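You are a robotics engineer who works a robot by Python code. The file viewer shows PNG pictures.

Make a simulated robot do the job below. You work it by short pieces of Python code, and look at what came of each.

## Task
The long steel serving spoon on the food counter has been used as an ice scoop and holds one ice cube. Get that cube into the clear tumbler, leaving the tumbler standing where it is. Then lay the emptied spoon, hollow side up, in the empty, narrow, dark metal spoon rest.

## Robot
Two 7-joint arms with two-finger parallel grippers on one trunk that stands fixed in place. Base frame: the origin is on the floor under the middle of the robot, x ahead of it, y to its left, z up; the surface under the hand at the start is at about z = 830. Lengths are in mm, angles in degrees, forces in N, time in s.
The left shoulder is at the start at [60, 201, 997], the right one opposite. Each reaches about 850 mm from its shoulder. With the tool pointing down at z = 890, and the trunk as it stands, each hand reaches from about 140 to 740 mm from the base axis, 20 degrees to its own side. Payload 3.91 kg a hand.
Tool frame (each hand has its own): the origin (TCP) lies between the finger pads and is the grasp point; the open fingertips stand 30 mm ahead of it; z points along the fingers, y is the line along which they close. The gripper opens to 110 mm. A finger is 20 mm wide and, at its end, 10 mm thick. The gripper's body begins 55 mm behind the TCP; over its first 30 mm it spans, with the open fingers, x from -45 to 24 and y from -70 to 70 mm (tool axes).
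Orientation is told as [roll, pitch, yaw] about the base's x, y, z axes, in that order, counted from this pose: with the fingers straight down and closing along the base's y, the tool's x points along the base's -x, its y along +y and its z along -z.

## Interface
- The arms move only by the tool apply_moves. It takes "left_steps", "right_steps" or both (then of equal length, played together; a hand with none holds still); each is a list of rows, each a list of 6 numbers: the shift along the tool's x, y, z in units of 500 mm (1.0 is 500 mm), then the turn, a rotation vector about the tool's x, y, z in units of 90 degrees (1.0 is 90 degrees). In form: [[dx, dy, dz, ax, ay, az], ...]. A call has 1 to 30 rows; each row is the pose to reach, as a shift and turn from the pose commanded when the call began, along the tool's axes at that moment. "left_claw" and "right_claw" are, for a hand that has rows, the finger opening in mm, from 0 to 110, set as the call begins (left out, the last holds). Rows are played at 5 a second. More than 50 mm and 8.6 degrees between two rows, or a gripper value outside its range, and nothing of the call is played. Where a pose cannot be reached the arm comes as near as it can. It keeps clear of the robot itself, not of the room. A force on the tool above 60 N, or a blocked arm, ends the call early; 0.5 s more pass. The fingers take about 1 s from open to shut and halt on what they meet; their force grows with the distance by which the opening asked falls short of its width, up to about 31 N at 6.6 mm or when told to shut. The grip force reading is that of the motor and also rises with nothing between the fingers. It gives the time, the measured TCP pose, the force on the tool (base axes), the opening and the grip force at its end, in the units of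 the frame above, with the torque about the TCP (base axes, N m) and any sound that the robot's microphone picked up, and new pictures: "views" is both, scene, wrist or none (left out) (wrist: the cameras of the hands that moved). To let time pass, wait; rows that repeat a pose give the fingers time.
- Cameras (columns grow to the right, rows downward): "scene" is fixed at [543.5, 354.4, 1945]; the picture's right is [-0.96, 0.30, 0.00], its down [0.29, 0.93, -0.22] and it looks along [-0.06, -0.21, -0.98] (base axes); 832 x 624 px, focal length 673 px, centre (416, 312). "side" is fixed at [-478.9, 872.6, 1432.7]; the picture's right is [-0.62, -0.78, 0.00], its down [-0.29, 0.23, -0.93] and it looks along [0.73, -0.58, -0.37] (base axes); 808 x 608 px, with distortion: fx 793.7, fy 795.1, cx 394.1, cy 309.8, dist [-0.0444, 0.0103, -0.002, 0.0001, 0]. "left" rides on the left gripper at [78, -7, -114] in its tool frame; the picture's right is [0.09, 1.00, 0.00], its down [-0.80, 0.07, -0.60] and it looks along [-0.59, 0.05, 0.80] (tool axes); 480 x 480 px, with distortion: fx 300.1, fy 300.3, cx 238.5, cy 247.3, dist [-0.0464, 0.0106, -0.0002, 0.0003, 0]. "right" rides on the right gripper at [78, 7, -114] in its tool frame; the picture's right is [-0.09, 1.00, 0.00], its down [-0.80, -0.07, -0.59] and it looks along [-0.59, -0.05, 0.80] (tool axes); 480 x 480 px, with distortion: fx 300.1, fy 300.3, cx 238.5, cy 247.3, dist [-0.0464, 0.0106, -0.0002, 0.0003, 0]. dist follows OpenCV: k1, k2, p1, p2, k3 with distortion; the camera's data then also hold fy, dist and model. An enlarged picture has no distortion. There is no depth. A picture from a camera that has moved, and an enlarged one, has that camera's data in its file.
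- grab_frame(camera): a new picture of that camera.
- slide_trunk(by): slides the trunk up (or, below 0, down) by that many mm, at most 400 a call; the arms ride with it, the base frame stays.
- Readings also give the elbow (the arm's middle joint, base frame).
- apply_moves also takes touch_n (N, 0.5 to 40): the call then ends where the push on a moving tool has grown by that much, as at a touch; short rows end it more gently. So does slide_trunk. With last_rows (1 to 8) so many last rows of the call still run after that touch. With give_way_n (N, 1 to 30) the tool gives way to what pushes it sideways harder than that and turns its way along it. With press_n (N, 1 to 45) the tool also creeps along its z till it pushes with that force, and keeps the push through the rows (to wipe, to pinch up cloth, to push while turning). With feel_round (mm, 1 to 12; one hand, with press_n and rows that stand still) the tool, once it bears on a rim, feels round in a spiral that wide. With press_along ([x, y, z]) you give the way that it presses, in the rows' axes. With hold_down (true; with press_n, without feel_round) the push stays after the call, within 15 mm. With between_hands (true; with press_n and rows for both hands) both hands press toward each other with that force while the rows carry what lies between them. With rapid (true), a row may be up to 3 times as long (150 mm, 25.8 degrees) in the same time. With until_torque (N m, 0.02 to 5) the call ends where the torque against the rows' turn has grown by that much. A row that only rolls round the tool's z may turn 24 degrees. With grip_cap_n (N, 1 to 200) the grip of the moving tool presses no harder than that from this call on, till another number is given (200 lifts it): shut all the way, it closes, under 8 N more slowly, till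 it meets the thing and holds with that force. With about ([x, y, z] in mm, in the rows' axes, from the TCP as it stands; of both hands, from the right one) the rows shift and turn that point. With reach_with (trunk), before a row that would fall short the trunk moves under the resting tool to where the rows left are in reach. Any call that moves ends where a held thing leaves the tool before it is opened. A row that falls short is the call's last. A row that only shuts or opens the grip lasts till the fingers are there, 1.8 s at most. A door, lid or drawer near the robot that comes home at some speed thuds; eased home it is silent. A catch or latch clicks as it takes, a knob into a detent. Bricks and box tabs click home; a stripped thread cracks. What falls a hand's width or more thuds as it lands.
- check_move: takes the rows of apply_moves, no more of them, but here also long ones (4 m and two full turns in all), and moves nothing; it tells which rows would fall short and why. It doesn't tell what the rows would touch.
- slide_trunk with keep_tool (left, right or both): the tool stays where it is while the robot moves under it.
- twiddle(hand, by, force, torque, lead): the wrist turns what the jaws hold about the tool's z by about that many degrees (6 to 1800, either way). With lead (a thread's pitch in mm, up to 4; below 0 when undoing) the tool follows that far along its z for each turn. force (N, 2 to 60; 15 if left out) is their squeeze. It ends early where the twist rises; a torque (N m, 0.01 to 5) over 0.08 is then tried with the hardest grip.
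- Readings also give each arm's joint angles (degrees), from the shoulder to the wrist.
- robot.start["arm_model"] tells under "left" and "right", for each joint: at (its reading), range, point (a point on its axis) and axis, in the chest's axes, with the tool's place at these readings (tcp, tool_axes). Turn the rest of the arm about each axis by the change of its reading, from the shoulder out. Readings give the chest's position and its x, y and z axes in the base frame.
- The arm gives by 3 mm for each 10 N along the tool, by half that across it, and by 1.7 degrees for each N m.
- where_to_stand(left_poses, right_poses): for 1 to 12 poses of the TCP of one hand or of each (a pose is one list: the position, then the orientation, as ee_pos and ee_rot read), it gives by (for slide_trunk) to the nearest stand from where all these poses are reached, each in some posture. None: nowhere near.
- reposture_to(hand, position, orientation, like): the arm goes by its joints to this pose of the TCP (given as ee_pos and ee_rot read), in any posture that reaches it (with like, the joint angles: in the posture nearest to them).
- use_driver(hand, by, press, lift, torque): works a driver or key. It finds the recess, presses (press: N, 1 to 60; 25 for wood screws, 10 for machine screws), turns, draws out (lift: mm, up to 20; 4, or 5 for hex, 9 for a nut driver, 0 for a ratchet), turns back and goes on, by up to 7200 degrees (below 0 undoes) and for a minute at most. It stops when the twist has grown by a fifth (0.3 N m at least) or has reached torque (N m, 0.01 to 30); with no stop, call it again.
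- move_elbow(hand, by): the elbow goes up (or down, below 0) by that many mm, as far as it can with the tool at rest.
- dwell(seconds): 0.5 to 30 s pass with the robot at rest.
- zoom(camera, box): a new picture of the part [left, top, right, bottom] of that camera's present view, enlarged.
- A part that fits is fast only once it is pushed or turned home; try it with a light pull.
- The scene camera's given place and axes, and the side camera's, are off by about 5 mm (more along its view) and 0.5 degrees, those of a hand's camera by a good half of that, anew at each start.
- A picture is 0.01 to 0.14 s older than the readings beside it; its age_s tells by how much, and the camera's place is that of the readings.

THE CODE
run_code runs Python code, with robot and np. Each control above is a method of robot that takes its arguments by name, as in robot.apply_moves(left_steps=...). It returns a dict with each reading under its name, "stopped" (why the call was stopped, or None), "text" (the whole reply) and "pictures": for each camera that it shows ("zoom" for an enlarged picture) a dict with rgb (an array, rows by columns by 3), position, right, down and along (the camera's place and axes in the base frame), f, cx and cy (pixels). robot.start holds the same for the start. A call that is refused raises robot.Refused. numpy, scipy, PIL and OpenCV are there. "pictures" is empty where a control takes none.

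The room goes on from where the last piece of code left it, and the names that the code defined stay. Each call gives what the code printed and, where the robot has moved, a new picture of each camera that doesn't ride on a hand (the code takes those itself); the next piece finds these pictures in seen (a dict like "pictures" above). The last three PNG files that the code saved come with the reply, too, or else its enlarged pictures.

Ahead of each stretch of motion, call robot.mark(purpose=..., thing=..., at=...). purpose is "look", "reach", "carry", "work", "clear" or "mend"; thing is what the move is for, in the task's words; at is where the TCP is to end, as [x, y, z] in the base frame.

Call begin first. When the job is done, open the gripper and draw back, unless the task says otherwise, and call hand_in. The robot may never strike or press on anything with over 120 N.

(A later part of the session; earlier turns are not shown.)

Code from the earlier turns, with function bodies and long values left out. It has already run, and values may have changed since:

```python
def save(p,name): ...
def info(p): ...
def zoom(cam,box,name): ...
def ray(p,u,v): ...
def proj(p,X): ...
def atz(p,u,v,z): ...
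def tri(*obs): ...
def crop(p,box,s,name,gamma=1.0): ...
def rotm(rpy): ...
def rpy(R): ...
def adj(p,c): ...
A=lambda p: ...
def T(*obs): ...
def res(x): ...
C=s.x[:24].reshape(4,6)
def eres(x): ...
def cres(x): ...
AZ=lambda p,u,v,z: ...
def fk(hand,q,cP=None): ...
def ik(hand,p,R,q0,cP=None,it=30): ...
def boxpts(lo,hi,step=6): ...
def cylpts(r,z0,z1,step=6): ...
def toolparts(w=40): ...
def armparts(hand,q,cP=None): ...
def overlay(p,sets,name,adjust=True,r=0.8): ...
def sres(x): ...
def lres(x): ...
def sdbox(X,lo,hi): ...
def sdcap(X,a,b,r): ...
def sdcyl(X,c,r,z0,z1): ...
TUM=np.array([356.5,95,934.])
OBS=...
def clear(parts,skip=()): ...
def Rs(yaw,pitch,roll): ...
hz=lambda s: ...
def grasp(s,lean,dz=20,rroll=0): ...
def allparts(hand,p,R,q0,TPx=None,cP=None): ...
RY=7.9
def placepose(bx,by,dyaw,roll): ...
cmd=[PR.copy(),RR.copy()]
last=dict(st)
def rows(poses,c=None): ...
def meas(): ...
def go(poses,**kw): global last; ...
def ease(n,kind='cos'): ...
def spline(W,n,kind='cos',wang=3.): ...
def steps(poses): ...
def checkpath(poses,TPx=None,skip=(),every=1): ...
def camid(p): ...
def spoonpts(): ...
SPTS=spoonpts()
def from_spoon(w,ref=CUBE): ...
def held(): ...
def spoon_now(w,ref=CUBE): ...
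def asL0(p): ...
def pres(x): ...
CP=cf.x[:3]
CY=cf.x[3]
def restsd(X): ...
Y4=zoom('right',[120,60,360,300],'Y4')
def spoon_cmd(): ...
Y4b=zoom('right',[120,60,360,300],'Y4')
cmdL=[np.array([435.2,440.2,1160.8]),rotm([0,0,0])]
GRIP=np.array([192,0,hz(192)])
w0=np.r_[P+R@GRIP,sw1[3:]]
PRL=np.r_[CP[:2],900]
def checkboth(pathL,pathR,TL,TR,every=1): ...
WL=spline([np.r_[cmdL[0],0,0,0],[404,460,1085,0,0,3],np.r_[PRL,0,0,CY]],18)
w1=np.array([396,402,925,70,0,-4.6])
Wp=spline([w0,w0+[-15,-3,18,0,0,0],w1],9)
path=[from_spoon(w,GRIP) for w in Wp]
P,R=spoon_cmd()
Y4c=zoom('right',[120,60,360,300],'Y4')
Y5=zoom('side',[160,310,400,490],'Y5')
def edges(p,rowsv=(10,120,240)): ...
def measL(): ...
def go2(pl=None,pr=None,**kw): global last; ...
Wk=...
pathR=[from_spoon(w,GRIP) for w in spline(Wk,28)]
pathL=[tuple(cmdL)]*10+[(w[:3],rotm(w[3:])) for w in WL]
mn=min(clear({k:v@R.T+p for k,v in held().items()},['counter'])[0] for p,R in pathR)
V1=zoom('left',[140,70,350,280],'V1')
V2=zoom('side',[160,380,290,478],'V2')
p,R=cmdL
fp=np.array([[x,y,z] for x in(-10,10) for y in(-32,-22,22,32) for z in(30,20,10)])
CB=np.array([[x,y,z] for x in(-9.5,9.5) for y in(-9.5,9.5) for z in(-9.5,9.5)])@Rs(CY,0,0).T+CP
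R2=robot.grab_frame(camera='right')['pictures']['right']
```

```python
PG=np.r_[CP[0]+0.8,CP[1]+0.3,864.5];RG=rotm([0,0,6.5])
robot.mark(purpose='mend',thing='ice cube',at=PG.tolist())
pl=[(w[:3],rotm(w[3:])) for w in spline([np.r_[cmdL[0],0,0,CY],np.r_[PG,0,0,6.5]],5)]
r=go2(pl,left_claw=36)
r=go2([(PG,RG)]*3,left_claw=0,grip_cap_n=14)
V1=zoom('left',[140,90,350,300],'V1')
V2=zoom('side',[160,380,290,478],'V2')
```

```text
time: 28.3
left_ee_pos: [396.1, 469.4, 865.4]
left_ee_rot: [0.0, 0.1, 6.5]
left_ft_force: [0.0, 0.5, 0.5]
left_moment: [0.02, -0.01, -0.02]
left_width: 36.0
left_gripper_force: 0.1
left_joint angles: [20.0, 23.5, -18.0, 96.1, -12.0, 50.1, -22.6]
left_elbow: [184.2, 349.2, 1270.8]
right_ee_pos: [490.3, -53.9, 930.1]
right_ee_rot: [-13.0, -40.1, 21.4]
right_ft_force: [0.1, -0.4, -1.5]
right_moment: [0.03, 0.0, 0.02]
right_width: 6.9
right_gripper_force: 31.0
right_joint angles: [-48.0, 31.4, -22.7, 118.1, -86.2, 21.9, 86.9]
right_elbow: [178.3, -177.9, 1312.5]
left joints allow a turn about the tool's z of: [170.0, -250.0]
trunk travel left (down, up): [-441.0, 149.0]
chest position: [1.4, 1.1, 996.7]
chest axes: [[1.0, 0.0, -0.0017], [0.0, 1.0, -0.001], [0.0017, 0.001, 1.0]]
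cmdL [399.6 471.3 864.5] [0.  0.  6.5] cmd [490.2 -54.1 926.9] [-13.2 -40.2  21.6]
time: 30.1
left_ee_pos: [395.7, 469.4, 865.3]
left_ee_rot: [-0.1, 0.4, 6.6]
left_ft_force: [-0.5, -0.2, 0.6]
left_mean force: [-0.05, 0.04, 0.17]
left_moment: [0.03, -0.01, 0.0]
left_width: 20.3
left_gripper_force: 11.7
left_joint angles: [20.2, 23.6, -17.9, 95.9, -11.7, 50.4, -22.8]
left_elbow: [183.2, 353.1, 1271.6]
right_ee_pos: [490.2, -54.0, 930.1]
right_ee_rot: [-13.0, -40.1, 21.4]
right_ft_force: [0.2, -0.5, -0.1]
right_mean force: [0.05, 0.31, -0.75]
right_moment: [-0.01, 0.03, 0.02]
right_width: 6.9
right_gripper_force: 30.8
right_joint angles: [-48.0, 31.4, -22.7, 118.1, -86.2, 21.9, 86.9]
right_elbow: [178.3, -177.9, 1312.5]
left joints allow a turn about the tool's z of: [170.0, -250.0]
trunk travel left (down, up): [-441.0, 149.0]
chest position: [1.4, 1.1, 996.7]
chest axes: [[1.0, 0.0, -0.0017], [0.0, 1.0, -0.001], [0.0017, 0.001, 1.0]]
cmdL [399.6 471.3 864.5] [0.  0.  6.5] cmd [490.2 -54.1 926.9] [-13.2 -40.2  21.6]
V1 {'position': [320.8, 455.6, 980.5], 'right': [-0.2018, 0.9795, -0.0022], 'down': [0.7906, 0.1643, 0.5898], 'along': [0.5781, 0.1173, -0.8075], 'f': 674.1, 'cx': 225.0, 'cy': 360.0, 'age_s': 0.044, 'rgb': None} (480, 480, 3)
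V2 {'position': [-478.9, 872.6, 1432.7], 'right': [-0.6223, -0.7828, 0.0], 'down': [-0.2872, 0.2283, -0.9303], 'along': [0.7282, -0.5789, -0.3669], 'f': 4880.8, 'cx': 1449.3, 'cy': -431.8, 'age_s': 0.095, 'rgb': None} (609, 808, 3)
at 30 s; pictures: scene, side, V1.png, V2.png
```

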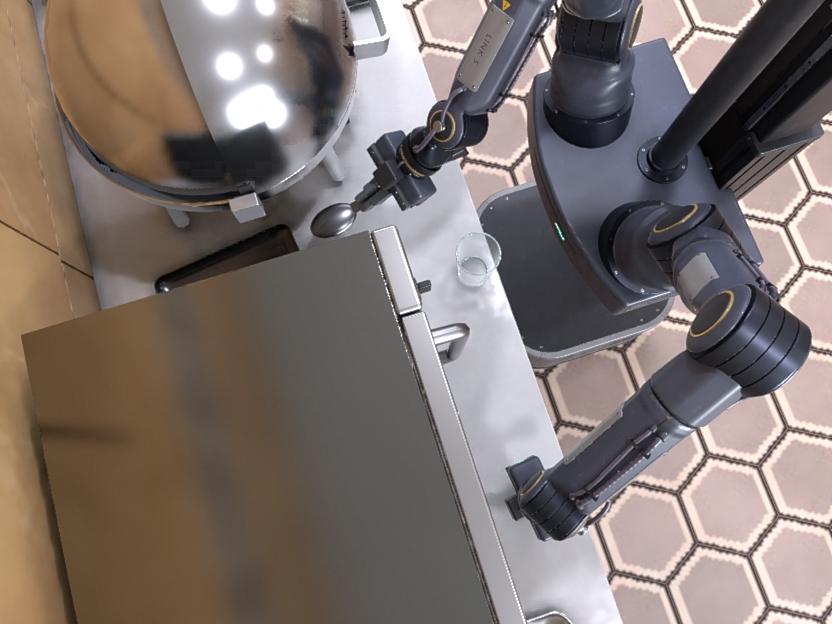

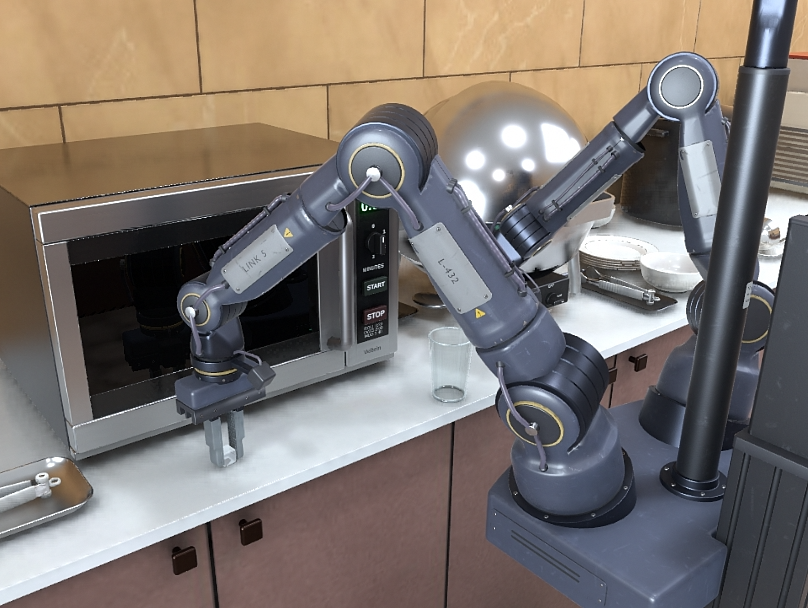

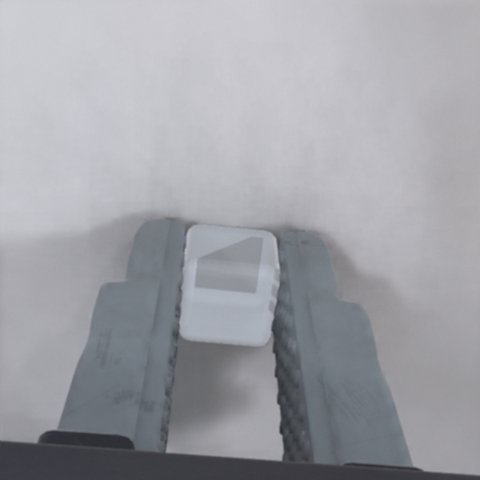

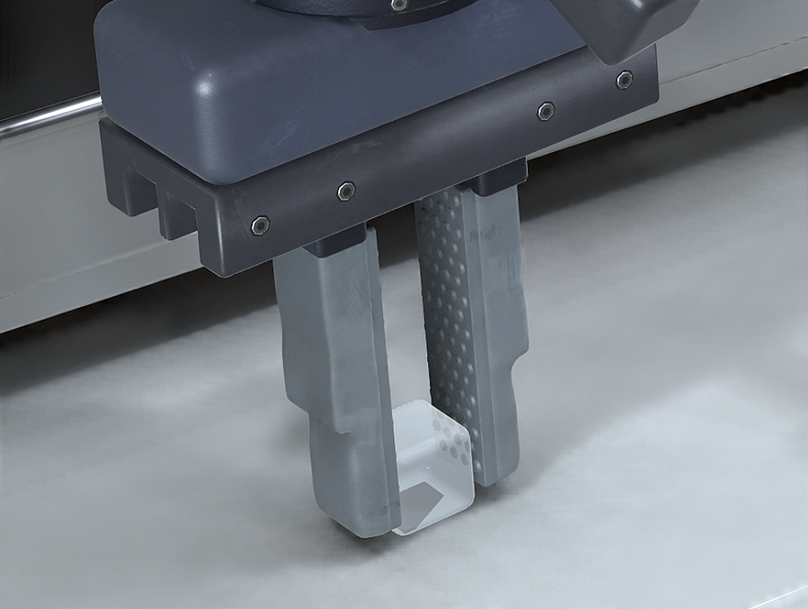

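```python
del OBS['cube']
PT=np.r_[TUM[:2],982]
pl=[(w[:3],rotm(w[3:])) for w in spline([np.r_[cmdL[0],0,0,6.5],[388,455,905,0,0,6],[358,330,975,0,0,2],[350,190,998,0,0,-4],np.r_[PT,0,0,-8]],18)]
checkboth(pl,[tuple(cmd)]*len(pl),toolparts(21),held(),2)
assert min(clear({k:v@R.T+p for k,v in toolparts(21).items()},['counter'])[0] for p,R in pl)[0]>15
print(robot.check_move(left_steps=rows(pl,cmdL))['text'])
robot.mark(purpose='carry',thing='ice cube into the clear tumbler',at=[TUM[0],TUM[1],920])
r=go2(pl)
V1=zoom('left',[100,40,380,320],'V1')
V2=zoom('side',[370,270,550,405],'V2')
a=np.linspace(0,2*np.pi,48);ring=lambda r,z:np.stack([TUM[0]+r*np.cos(a),TUM[1]+r*np.sin(a),z+0*a],1)
fp=np.array([[x,y,z] for x in(-9,9) for y in(-20,-10,10,20) for z in(30,20,10)])
overlay(adj(V1,C[2]),[(ring(34.8,932.7),'red'),(ring(24,831.7),'blue'),(fp@measL()[1].T+measL()[0],'lime')],'o1',adjust=False)
overlay(V2,[(ring(34.8,932.7),'red'),(fp@measL()[1].T+measL()[0],'lime')],'V2')
```

```text
0 [398.8 470.5 867.8] [ 20.  24. -18.  95. -12.  51. -23.] 0 arms 370.0 [(7.8, 'fing', 'counter'), (36.2, 'j6', 'mw'), (39.5, 'motor', 'mw')]
2 [392.  462.  892.4] [ 18.  20. -18.  96. -13.  54. -22.] 0 arms 371.0 [(32.4, 'fing', 'counter'), (43.5, 'j6', 'mw'), (46.3, 'motor', 'mw')]
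4 [380.3 435.4 925.1] [ 14.  14. -18. 100. -15.  57. -18.] 0 arms 374.0 [(56.9, 'j6', 'mw'), (58.2, 'motor', 'mw'), (65.1, 'fing', 'counter')]
6 [365.3 377.8 958.5] [  6.   6. -15. 106. -20.  62.  -8.] 0 arms 318.0 [(73.6, 'motor', 'mw'), (77.1, 'j6', 'mw'), (82.8, 'wrist', 'mw')]
8 [355.9 307.4 980.8] [ -2.   2.  -9. 111. -22.  66.   3.] 0 arms 251.0 [(51.3, 'body', 'doorh'), (58.3, 'motor', 'doorh'), (63.1, 'j6', 'doorh')]
10 [351.  234.7 994.9] [-10.   2.  -2. 114. -21.  68.  14.] 0 arms 186.0 [(34.0, 'motor', 'doorh'), (42.0, 'wrist', 'doorh'), (55.0, 'body', 'doorh')]
12 [350.3 170.4 997.2] [-16.   6.   3. 113. -21.  69.  23.] 0 arms 126.0 [(37.6, 'fing', 'tum'), (51.2, 'body', 'doorh'), (53.6, 'motor', 'doorh')]
14 [353.5 123.3 989.6] [-20.  11.   7. 112. -21.  67.  30.] 0 arms 78.0 [(25.6, 'fing', 'tum'), (55.7, 'motor', 'knob'), (65.8, 'wrist', 'knob')]
16 [356.1  98.2 983. ] [-22.  15.   8. 111. -21.  66.  33.] 0 arms 54.0 [(19.0, 'fing', 'tum'), (56.5, 'motor', 'knob'), (67.9, 'wrist', 'knob')]
17 [356.5  95.  982. ] [-22.  15.   8. 111. -21.  66.  33.] 0 arms 51.0 [(18.0, 'fing', 'tum'), (57.4, 'motor', 'knob'), (67.7, 'body', 'knob')]
every row is in reach
time: 34.6
left_ee_pos: [353.1, 92.8, 982.5]
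left_ee_rot: [-0.4, -0.1, -7.8]
left_ft_force: [-1.0, 0.8, 0.7]
left_moment: [-0.03, 0.01, -0.02]
left_width: 20.3
left_gripper_force: 12.3
left_joint angles: [-21.7, 14.5, 9.4, 111.7, -21.1, 65.9, 33.8]
left_elbow: [141.2, 283.9, 1315.3]
right_ee_pos: [488.6, -53.1, 929.4]
right_ee_rot: [-13.0, -40.2, 21.3]
right_ft_force: [0.0, 0.2, -1.3]
right_moment: [-0.01, 0.03, -0.01]
right_width: 6.9
right_gripper_force: 30.7
right_joint angles: [-48.0, 31.4, -22.7, 118.1, -86.2, 21.9, 86.9]
right_elbow: [178.3, -177.9, 1312.5]
left joints allow a turn about the tool's z of: [250.0, -140.0]
trunk travel left (down, up): [-441.0, 149.0]
chest position: [1.2, 0.3, 996.1]
chest axes: [[1.0, 0.0, -0.0015], [0.0, 1.0, -0.0003], [0.0015, 0.0003, 1.0]]
cmdL [356.5  95.  982. ] [ 0.  0. -8.] cmd [490.2 -54.1 926.9] [-13.2 -40.2  21.6]
V1 {'position': [274.7, 98.2, 1097.1], 'right': [0.0498, 0.9987, -0.0057], 'down': [0.8034, -0.0365, 0.5943], 'along': [0.5934, -0.0342, -0.8041], 'f': 499.9, 'cx': 237.5, 'cy': 356.1, 'age_s': 0.015, 'rgb': None} (480, 480, 3)
V2 {'position': [-478.9, 872.6, 1432.7], 'right': [-0.6223, -0.7828, 0.0], 'down': [-0.2872, 0.2283, -0.9303], 'along': [0.7282, -0.5789, -0.3669], 'f': 3553.0, 'cx': 108.0, 'cy': 180.0, 'age_s': 0.065, 'rgb': None} (609, 808, 3)
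at 35 s; pictures: scene, side, V1.png, o1.png, V2.png
```

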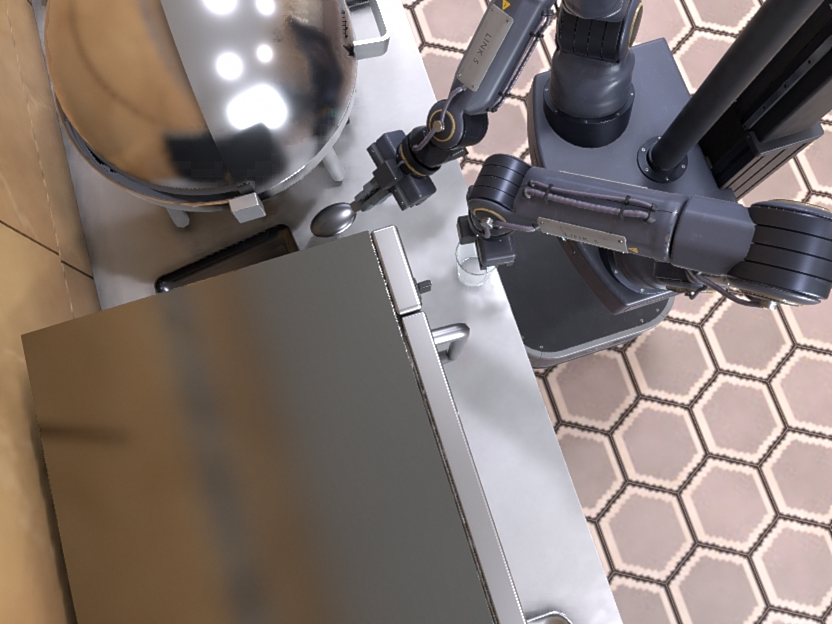

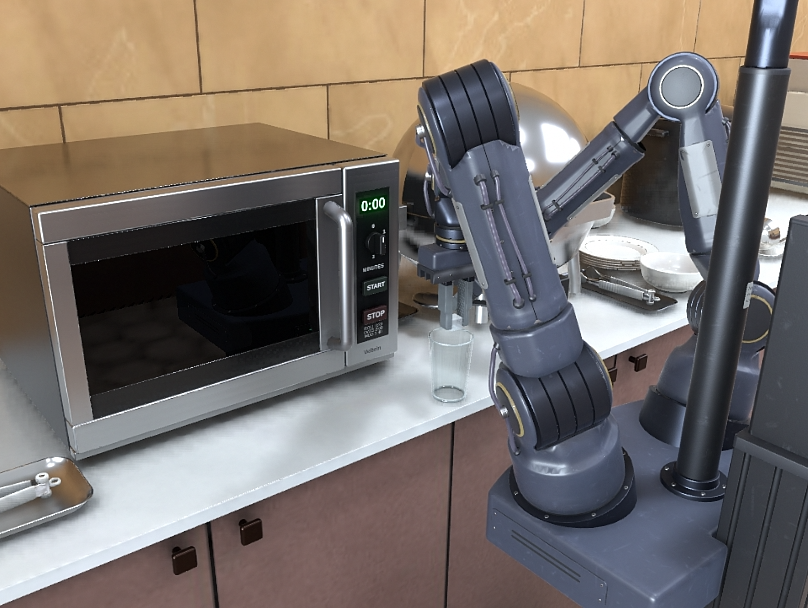

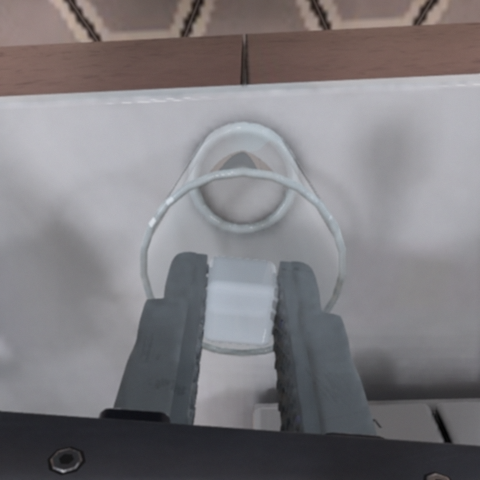

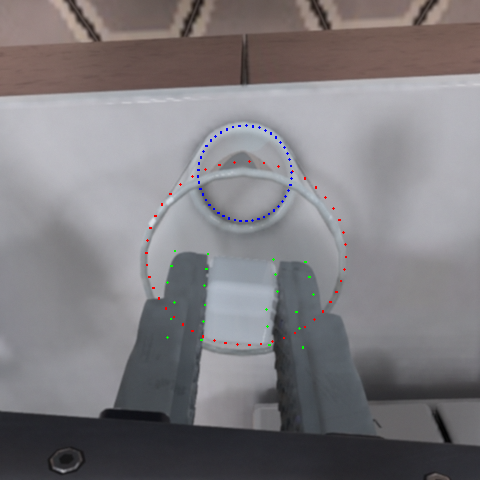

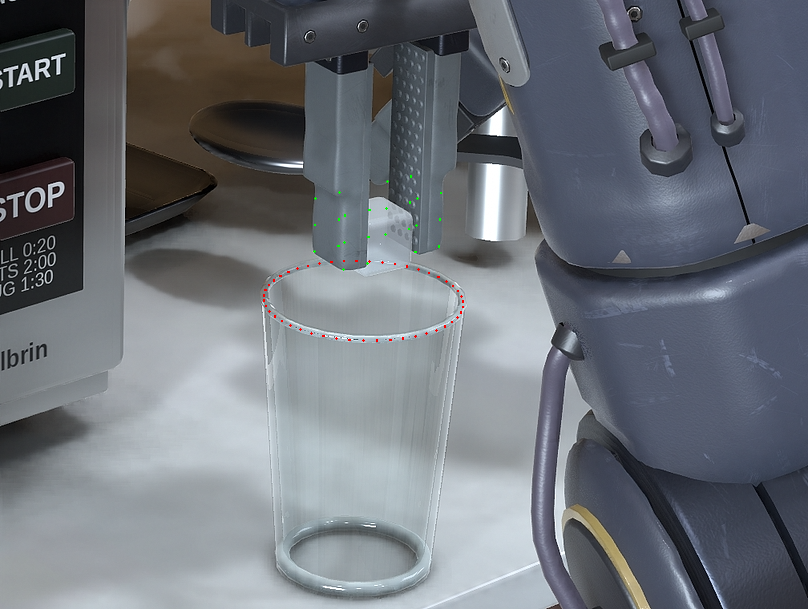

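```python
P5=cmdL[0]+[4.3,1.9,0];P5[2]=921
pl=[(w[:3],rotm(w[3:])) for w in spline([np.r_[cmdL[0],0,0,-8],np.r_[P5[:2],962,0,0,-8],np.r_[P5,0,0,-8]],8)]
r=go2(pl)
V1=zoom('left',[100,40,380,320],'V1')
V2=zoom('side',[370,270,550,405],'V2')
```

```text
time: 36.5
left_ee_pos: [356.4, 95.9, 921.9]
left_ee_rot: [-0.4, -0.1, -7.8]
left_ft_force: [0.4, -0.4, -0.5]
left_moment: [0.0, -0.01, -0.03]
left_width: 20.3
left_gripper_force: 11.8
left_joint angles: [-20.0, 20.5, 7.0, 117.1, -25.0, 54.4, 35.5]
left_elbow: [171.3, 269.1, 1307.2]
right_ee_pos: [488.6, -53.1, 929.4]
right_ee_rot: [-13.0, -40.2, 21.3]
right_ft_force: [-0.7, -0.6, -0.5]
right_moment: [-0.03, 0.04, -0.05]
right_width: 6.9
right_gripper_force: 31.3
right_joint angles: [-48.0, 31.4, -22.7, 118.1, -86.2, 21.9, 86.9]
right_elbow: [178.3, -177.9, 1312.5]
left joints allow a turn about the tool's z of: [250.0, -210.0]
trunk travel left (down, up): [-441.0, 149.0]
chest position: [1.3, 0.3, 996.1]
chest axes: [[1.0, 0.0, -0.0016], [0.0, 1.0, -0.0003], [0.0016, 0.0003, 1.0]]
cmdL [360.8  96.9 921. ] [ 0.  0. -8.] cmd [490.2 -54.1 926.9] [-13.2 -40.2  21.6]
V1 {'position': [279.5, 101.3, 1035.8], 'right': [0.0507, 0.9987, -0.0047], 'down': [0.8045, -0.038, 0.5928], 'along': [0.5918, -0.0338, -0.8053], 'f': 499.9, 'cx': 237.5, 'cy': 356.1, 'age_s': 0.016, 'rgb': None} (480, 480, 3)
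V2 {'position': [-478.9, 872.6, 1432.7], 'right': [-0.6223, -0.7828, 0.0], 'down': [-0.2872, 0.2283, -0.9303], 'along': [0.7282, -0.5789, -0.3669], 'f': 3553.0, 'cx': 108.0, 'cy': 180.0, 'age_s': 0.033, 'rgb': None} (609, 808, 3)
at 37 s; pictures: scene, side, V1.png, V2.png
```

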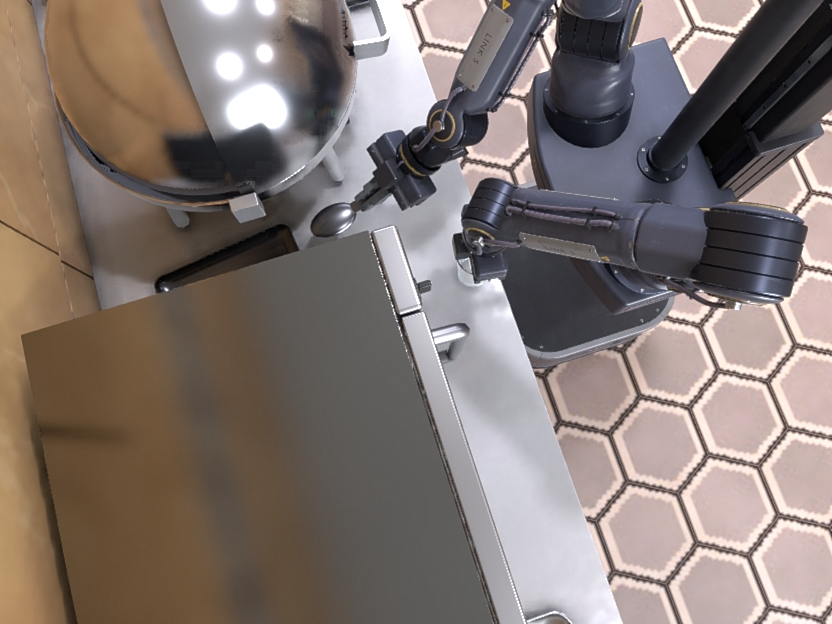

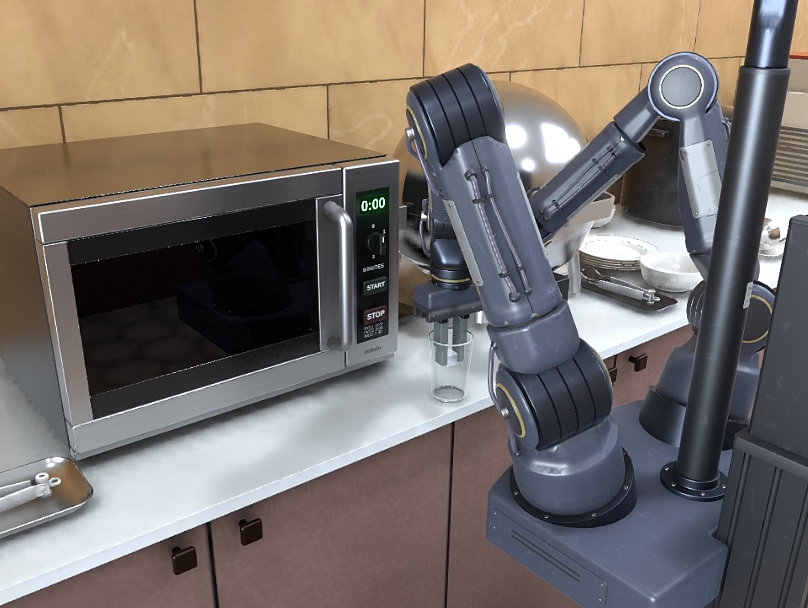

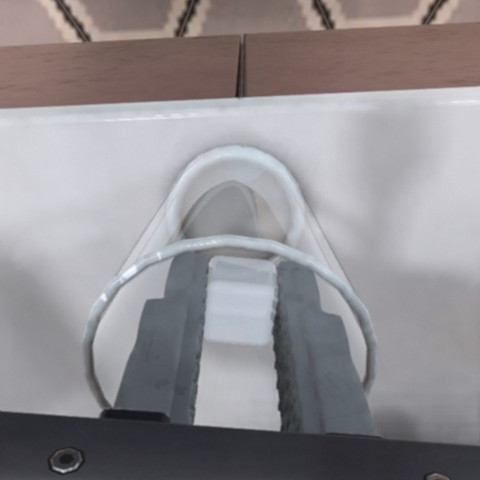

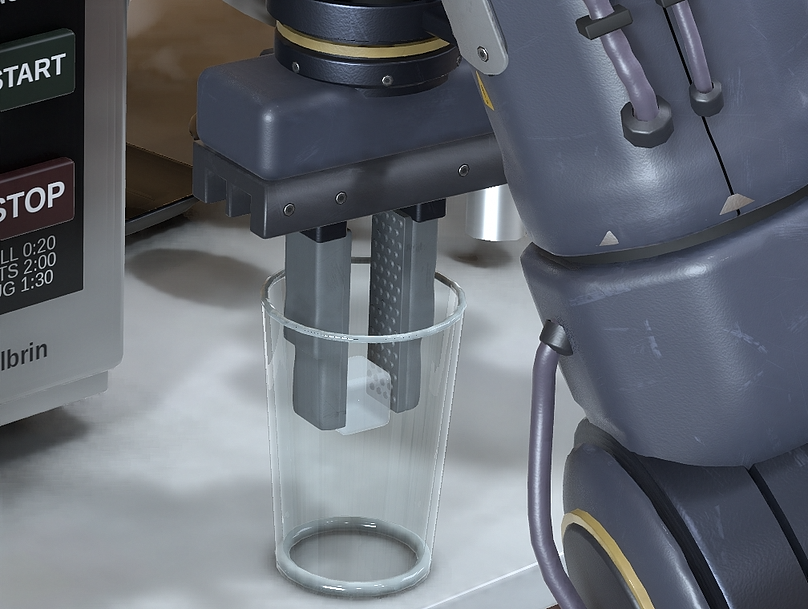

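```python
P6=cmdL[0]+[0,-1.5,0];RLq=cmdL[1].copy()
robot.mark(purpose='clear',thing='ice cube in the clear tumbler',at=[345,130,1050])
r=go2([(P6,RLq)]*3,left_claw=25)
V1=zoom('side',[370,270,550,420],'V1')
```

```text
time: 37.4
left_ee_pos: [356.7, 95.0, 922.2]
left_ee_rot: [-0.4, -0.1, -7.8]
left_ft_force: [-0.1, 0.0, -0.9]
left_mean force: [0.17, -0.32, -0.31]
left_moment: [0.0, -0.01, -0.02]
left_width: 25.5
left_gripper_force: 0.0
left_joint angles: [-20.1, 20.7, 7.1, 116.8, -24.9, 54.6, 35.7]
left_elbow: [170.2, 268.2, 1309.1]
right_ee_pos: [488.6, -53.2, 929.4]
right_ee_rot: [-13.0, -40.2, 21.3]
right_ft_force: [-1.2, 0.1, -0.7]
right_mean force: [0.36, -0.32, -0.78]
right_moment: [-0.01, 0.03, 0.03]
right_width: 6.9
right_gripper_force: 31.4
right_joint angles: [-48.0, 31.4, -22.7, 118.1, -86.2, 21.9, 86.9]
right_elbow: [178.3, -177.9, 1312.5]
left joints allow a turn about the tool's z of: [250.0, -210.0]
trunk travel left (down, up): [-441.0, 149.0]
chest position: [1.3, 0.2, 996.1]
chest axes: [[1.0, 0.0, -0.0016], [0.0, 1.0, -0.0002], [0.0016, 0.0002, 1.0]]
cmdL [360.8  95.4 921. ] [ 0.  0. -8.] cmd [490.2 -54.1 926.9] [-13.2 -40.2  21.6]
V1 {'position': [-478.9, 872.6, 1432.7], 'right': [-0.6223, -0.7828, 0.0], 'down': [-0.2872, 0.2283, -0.9303], 'along': [0.7282, -0.5789, -0.3669], 'f': 3219.2, 'cx': 135.8, 'cy': 161.1, 'age_s': 0.068, 'rgb': None} (609, 808, 3)
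at 37 s; pictures: scene, side, V1.png
```

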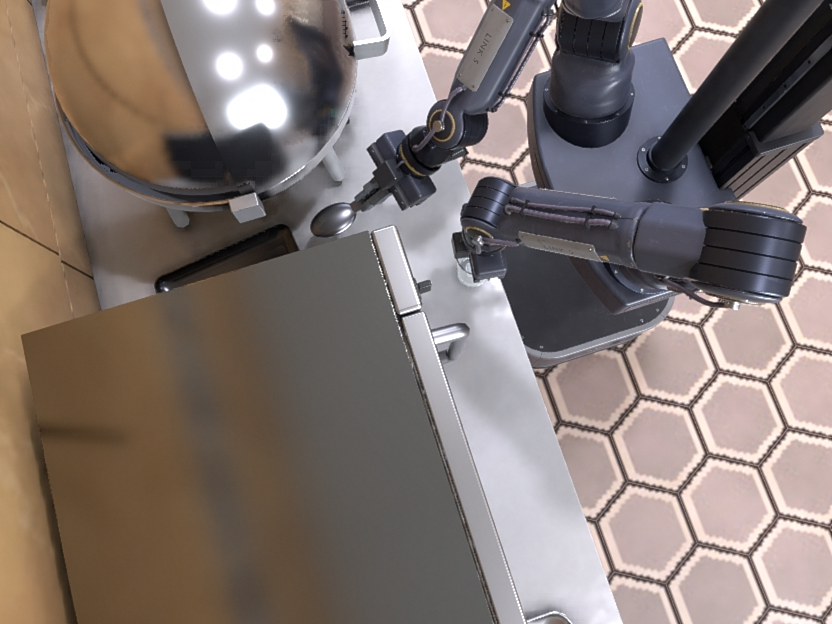

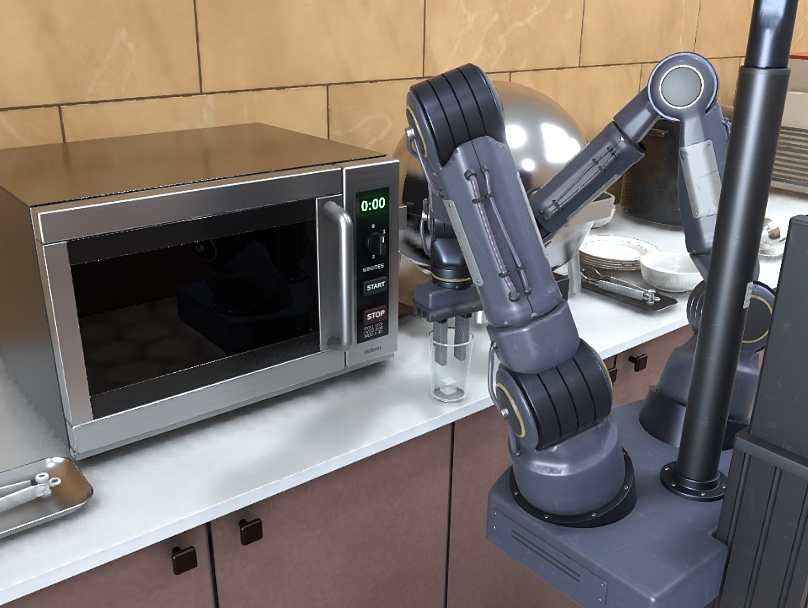

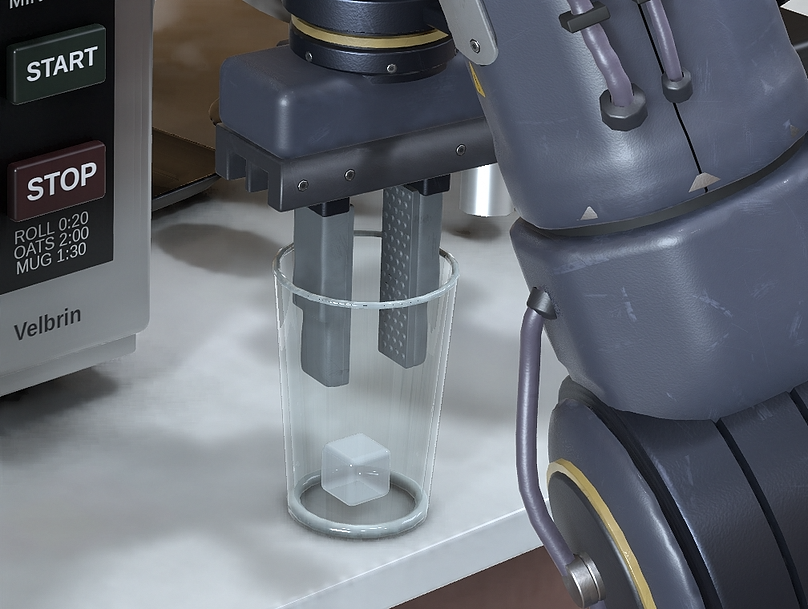

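```python
print(edges(robot.zoom(camera='right',box=[120,60,360,300])['pictures']['zoom']))
Pf,Rf=placepose(62,2,-5,-12);wf=np.r_[Pf+Rf@GRIP,RY-5,0,-12];print(wf)
wc=np.array([500,-50,915,13,0,-7.])
wh=wf+[-50,-2.5,17,0,0,0]
pr=[from_spoon(w,GRIP) for w in spline([wc,[600,-25,892,5,0,-11],wh],14)]
pr=[tuple(cmd)]*4+pr
pl=[(w[:3],rotm(w[3:])) for w in spline([np.r_[cmdL[0],0,0,-8],np.r_[cmdL[0][:2],985,0,0,-8],[352,120,1040,0,-8,-14],[345,160,1075,0,-20,-24]],13)]
pl+= [pl[-1]]*5
checkboth(pl,pr,toolparts(25),held(),2)
pr2=[from_spoon(w,GRIP) for w in spline([wh,wf+[-8,0,8,0,0,0],wf],6)]
checkpath(pr[4:]+pr2,held(),skip=['counter'])
print(robot.check_move(right_steps=rows(pr+pr2),left_steps=rows(pl+[pl[-1]]*6,cmdL))['text'])
```

```text
[(30.5, 269.6), (79.3, 270.1), (132.4, 271.1)]
[752.1 -16.5 854.2   2.9   0.  -12. ]
0 [360.8  95.4 924.2] [-20.  21.   7. 116. -25.  55.  35.] 0 arms 48.0 [(-25.0, 'fing', 'tum'), (45.2, 'body', 'tum'), (54.4, 'motor', 'knob')]
2 [360.8  95.4 948. ] [-20.  19.   8. 114. -23.  60.  34.] 0 arms 55.0 [(-16.0, 'fing', 'tum'), (53.4, 'motor', 'knob'), (63.4, 'body', 'knob')]
4 [360.8  95.4 986.4] [-21.  15.   9. 110. -21.  67.  33.] 0 arms 49.0 [(22.4, 'fing', 'tum'), (53.4, 'motor', 'knob'), (63.4, 'body', 'knob')]
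6 [ 354.6  111.4 1027.6] [-21.   7.  10. 110. -22.  70.  27.] 0 arms 58.0 [(61.1, 'motor', 'knob'), (62.8, 'fing', 'tum'), (71.0, 'body', 'knob')]
8 [ 349.1  133.4 1055.8] [-20.  -1.  10. 112. -21.  68.  18.] 0 arms 84.0 [(67.6, 'body', 'doorh'), (81.3, 'body', 'knob'), (83.1, 'motor', 'knob')]
10 [ 346.   152.4 1070.8] [-18.  -7.   8. 114. -20.  65.   8.] 0 arms 109.0 [(62.3, 'body', 'doorh'), (84.2, 'fing', 'doorh'), (84.2, 'fing', 'knob')]
12 [ 345.  160. 1075.] [-18. -10.   6. 115. -19.  63.   4.] 0 arms 130.0 [(61.1, 'body', 'doorh'), (79.8, 'fing', 'doorh'), (83.9, 'fing', 'knob')]
14 [ 345.  160. 1075.] [-18. -10.   6. 115. -19.  63.   4.] 0 arms 142.0 [(61.1, 'body', 'doorh'), (79.8, 'fing', 'doorh'), (83.9, 'fing', 'knob')]
16 [ 345.  160. 1075.] [-18. -10.   6. 115. -19.  63.   4.] 0 arms 151.0 [(61.1, 'body', 'doorh'), (79.8, 'fing', 'doorh'), (83.9, 'fing', 'knob')]
17 [ 345.  160. 1075.] [-18. -10.   6. 115. -19.  63.   4.] 0 arms 152.0 [(61.1, 'body', 'doorh'), (79.8, 'fing', 'doorh'), (83.9, 'fing', 'knob')]
0 [492.5 -53.2 926.3] [-48.  33. -23. 117. -86.  22.  87.] 0 [(38.3, 'body', 'dish'), (55.0, 'spoon', 'rest'), (56.6, 'spoon', 'dish')]
1 [499.5 -50.5 924.6] [-47.  34. -22. 115. -85.  23.  86.] 0 [(36.6, 'body', 'dish'), (50.5, 'spoon', 'rest'), (56.4, 'spoon', 'dish')]
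2 [510.8 -46.3 921.9] [-47.  36. -22. 113. -83.  24.  85.] 0 [(34.2, 'body', 'dish'), (44.6, 'spoon', 'rest'), (56.3, 'spoon', 'dish')]
3 [526.  -41.1 918.3] [-46.  39. -21. 109. -80.  25.  83.] 0 [(31.1, 'body', 'dish'), (39.2, 'spoon', 'rest'), (56.8, 'spoon', 'dish')]
4 [544.4 -35.6 914.1] [-45.  42. -20. 105. -77.  27.  81.] 0 [(27.8, 'body', 'dish'), (33.3, 'spoon', 'rest'), (58.1, 'spoon', 'dish')]
5 [565.3 -30.6 909.4] [-43.  46. -19. 100. -74.  29.  78.] 0 [(24.3, 'body', 'dish'), (28.1, 'spoon', 'rest'), (52.5, 'body', 'mw')]
6 [587.5 -27.1 904.5] [-41.  49. -18.  94. -71.  30.  75.] 0 [(20.4, 'body', 'dish'), (23.0, 'spoon', 'rest'), (39.0, 'fing', 'rest')]
7 [610.1 -24.8 899.6] [-38.  52. -17.  89. -69.  31.  71.] 0 [(16.9, 'body', 'dish'), (18.0, 'spoon', 'rest'), (22.4, 'fing', 'rest')]
8 [631.9 -22.9 895.1] [-36.  55. -15.  83. -67.  33.  68.] 0 [(13.7, 'spoon', 'rest'), (15.1, 'body', 'dish'), (21.4, 'fing', 'rest')]
9 [651.7 -21.5 891.1] [-34.  57. -14.  78. -65.  34.  65.] 0 [(10.5, 'spoon', 'rest'), (14.8, 'body', 'dish'), (19.9, 'fing', 'rest')]
10 [668.4 -20.7 887.8] [-32.  59. -13.  74. -64.  35.  62.] 0 [(8.9, 'spoon', 'rest'), (14.8, 'body', 'dish'), (18.9, 'fing', 'rest')]
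11 [681.  -20.4 885.3] [-30.  61. -12.  70. -63.  36.  59.] 0 [(8.3, 'spoon', 'rest'), (14.9, 'body', 'dish'), (18.2, 'fing', 'rest')]
12 [688.9 -20.3 883.8] [-29.  62. -11.  68. -62.  36.  58.] 0 [(8.0, 'spoon', 'rest'), (14.9, 'body', 'dish'), (17.9, 'fing', 'rest')]
13 [691.6 -20.3 883.3] [-29.  63. -11.  67. -62.  36.  57.] 0 [(8.0, 'spoon', 'rest'), (14.9, 'body', 'dish'), (17.9, 'fing', 'rest')]
14 [695.9 -19.9 883.2] [-29.  63. -10.  66. -61.  37.  57.] 0 [(8.1, 'spoon', 'rest'), (15.0, 'body', 'dish'), (18.0, 'fing', 'rest')]
15 [706.8 -19.  882.2] [-28.  65.  -9.  63. -60.  38.  54.] 0 [(7.8, 'spoon', 'rest'), (15.6, 'body', 'dish'), (17.8, 'fing', 'rest')]
16 [720.1 -18.2 879.3] [-26.  67.  -8.  58. -59.  39.  51.] 0 [(6.6, 'spoon', 'rest'), (15.0, 'fing', 'rest'), (16.6, 'body', 'dish')]
17 [731.8 -17.8 875.1] [-25.  69.  -7.  54. -59.  40.  49.] 0 [(4.6, 'spoon', 'rest'), (10.7, 'fing', 'rest'), (16.3, 'wrist', 'block')]
18 [739.2 -17.8 869.3] [-24.  71.  -7.  52. -58.  40.  48.] 0 [(0.7, 'spoon', 'rest'), (5.0, 'fing', 'rest'), (15.3, 'j6', 'block')]
19 [741.6 -17.8 866.3] [-24.  71.  -7.  51. -58.  40.  48.] 0 [(-1.5, 'spoon', 'rest'), (1.9, 'fing', 'rest'), (13.6, 'j6', 'block')]
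steps (np.float64(23.213108530007027), np.float64(1.801789808592564))
every row is in reach
at 37 s; pictures: scene, side, 105_zoom.png
```

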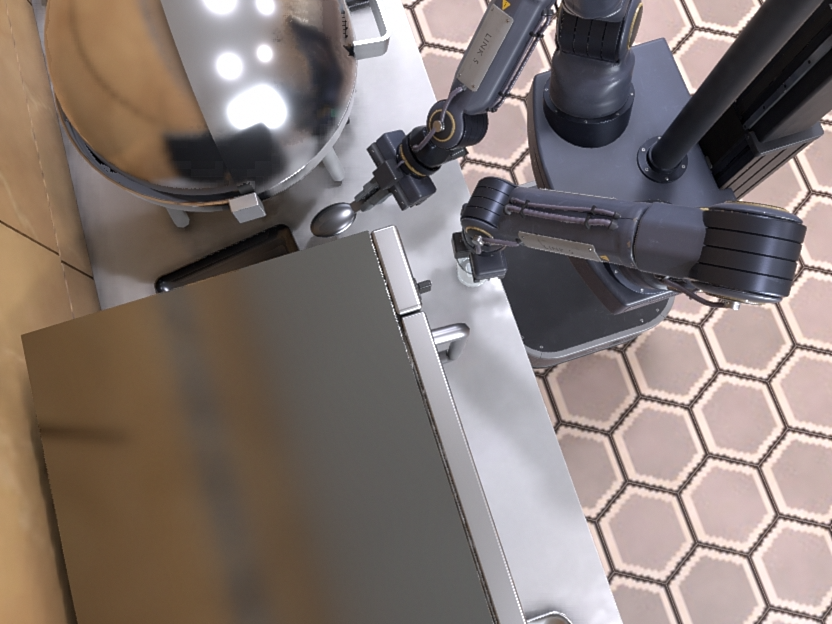

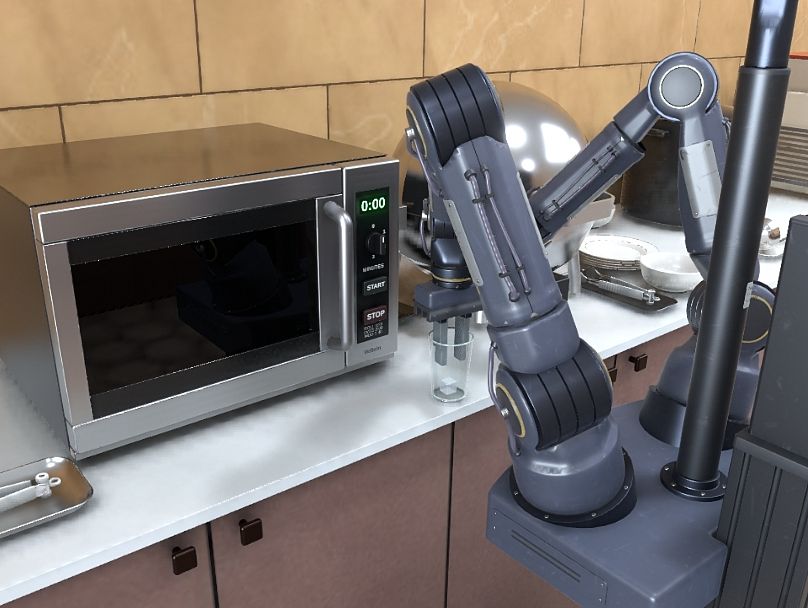

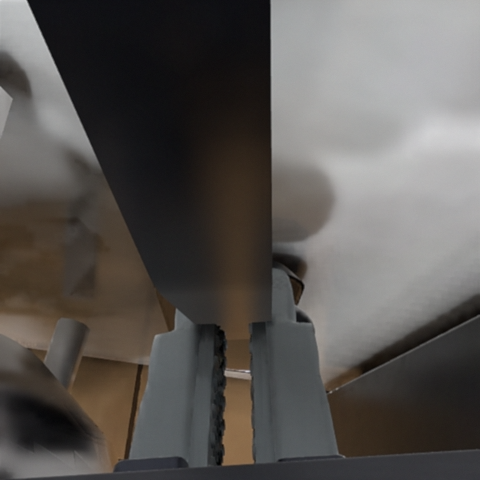

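```python
Pf,Rf=placepose(62,1,-5,-13);wf=np.r_[Pf+Rf@GRIP,RY-5,0,-13]
wh=wf+[-35,-1.5,19,0,0,0]
pr=[tuple(cmd)]*4+[from_spoon(w,GRIP) for w in spline([wc,[600,-24,893,5,0,-11.5],wh],15)]
pl=pl+[pl[-1]]
checkpath(pr[4:],held(),skip=['counter'],every=2)
robot.mark(purpose='carry',thing='emptied spoon into the dark metal spoon rest',at=from_spoon(wf,GRIP)[0].tolist())
r=go2(pl,pr)
P,R=spoon_cmd()
U1=zoom('scene',[130,110,410,320],'U1')
overlay(U1,[(SPTS@R.T+P,'red')],'U1')
U2=robot.grab_frame(camera='right')['pictures']['right'];save(U2,'U2.png')
U3=zoom('left',[80,30,360,310],'U3')
d,q,e=allparts('right',*meas(),last['right_joint angles'],held(),np.array(last['chest position']));print(clear(d,['counter'])[:6])
```

```text
0 [492.4 -53.2 926.4] [-48.  33. -23. 117. -86.  22.  87.] 0 [(38.4, 'body', 'dish'), (55.1, 'spoon', 'rest'), (56.6, 'spoon', 'dish')]
2 [509.4 -46.4 922.3] [-47.  36. -22. 113. -83.  24.  85.] 0 [(34.8, 'body', 'dish'), (45.2, 'spoon', 'rest'), (56.6, 'spoon', 'dish')]
4 [541.2 -35.5 915. ] [-45.  42. -21. 105. -77.  27.  81.] 0 [(29.5, 'body', 'dish'), (34.7, 'spoon', 'rest'), (58.4, 'spoon', 'dish')]
6 [583.1 -26.4 906.3] [-41.  48. -18.  95. -71.  30.  75.] 0 [(22.5, 'body', 'dish'), (24.7, 'spoon', 'rest'), (43.2, 'fing', 'rest')]
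8 [628.3 -22.7 897.9] [-36.  54. -16.  84. -67.  33.  68.] 0 [(15.7, 'body', 'dish'), (16.1, 'spoon', 'rest'), (22.1, 'fing', 'rest')]
10 [668.7 -20.5 891. ] [-32.  59. -13.  73. -64.  36.  61.] 0 [(11.3, 'spoon', 'rest'), (14.9, 'body', 'dish'), (21.3, 'fing', 'rest')]
12 [696.7 -19.9 886.7] [-29.  63. -11.  65. -61.  38.  56.] 0 [(10.7, 'spoon', 'rest'), (15.5, 'body', 'dish'), (20.2, 'body', 'block')]
14 [706.7 -19.8 885.2] [-28.  65. -10.  62. -60.  39.  54.] 0 [(10.7, 'spoon', 'rest'), (15.5, 'body', 'dish'), (20.7, 'fing', 'rest')]
steps (np.float64(23.170642290710575), np.float64(1.8114852011925673))
time: 41.6
left_ee_pos: [342.0, 158.6, 1076.6]
left_ee_rot: [-0.2, -20.0, -24.0]
left_ft_force: [-0.8, -0.8, 0.5]
left_moment: [-0.03, -0.02, -0.01]
left_width: 25.5
left_gripper_force: 0.0
left_joint angles: [-19.2, -10.2, 6.2, 115.3, -18.7, 63.9, 4.8]
left_elbow: [1.6, 334.6, 1302.5]
right_ee_pos: [707.6, -20.0, 885.5]
right_ee_rot: [-20.7, -39.2, 16.5]
right_ft_force: [-0.8, 0.4, -1.2]
right_moment: [0.01, 0.01, 0.02]
right_width: 6.9
right_gripper_force: 30.3
right_joint angles: [-28.3, 64.1, -10.5, 63.4, -60.5, 37.8, 54.1]
right_elbow: [329.6, -118.4, 1186.9]
left joints allow a turn about the tool's z of: [180.0, -170.0]
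right joints allow a turn about the tool's z of: [180.0, -230.0]
trunk travel left (down, up): [-441.0, 149.0]
chest position: [1.5, 0.7, 996.1]
chest axes: [[1.0, 0.0, -0.0018], [0.0, 1.0, -0.0007], [0.0018, 0.0007, 1.0]]
cmdL [ 345.  160. 1075.] [ -0. -20. -24.] cmd [706.7 -19.8 885.2] [-20.8 -39.1  16.4]
U1 {'position': [543.5, 354.4, 1945.0], 'right': [-0.9552, 0.2959, 0.0], 'down': [0.2889, 0.9327, -0.216], 'along': [-0.0639, -0.2063, -0.9764], 'f': 1999.5, 'cx': 849.8, 'cy': 600.2, 'age_s': 0.047, 'rgb': None} (624, 832, 3)
U3 {'position': [237.2, 198.9, 1157.4], 'right': [0.331, 0.943, -0.0334], 'down': [0.5314, -0.157, 0.8325], 'along': [0.7798, -0.2933, -0.5531], 'f': 499.0, 'cx': 272.3, 'cy': 373.5, 'age_s': 0.021, 'rgb': None} (480, 480, 3)
[(10.9, 'spoon', 'rest'), (14.9, 'body', 'dish'), (21.1, 'fing', 'rest'), (21.3, 'body', 'block'), (21.3, 'wrist', 'block'), (31.1, 'motor', 'block')]
at 42 s; pictures: scene, side, U1.png, U2.png, U3.png
```

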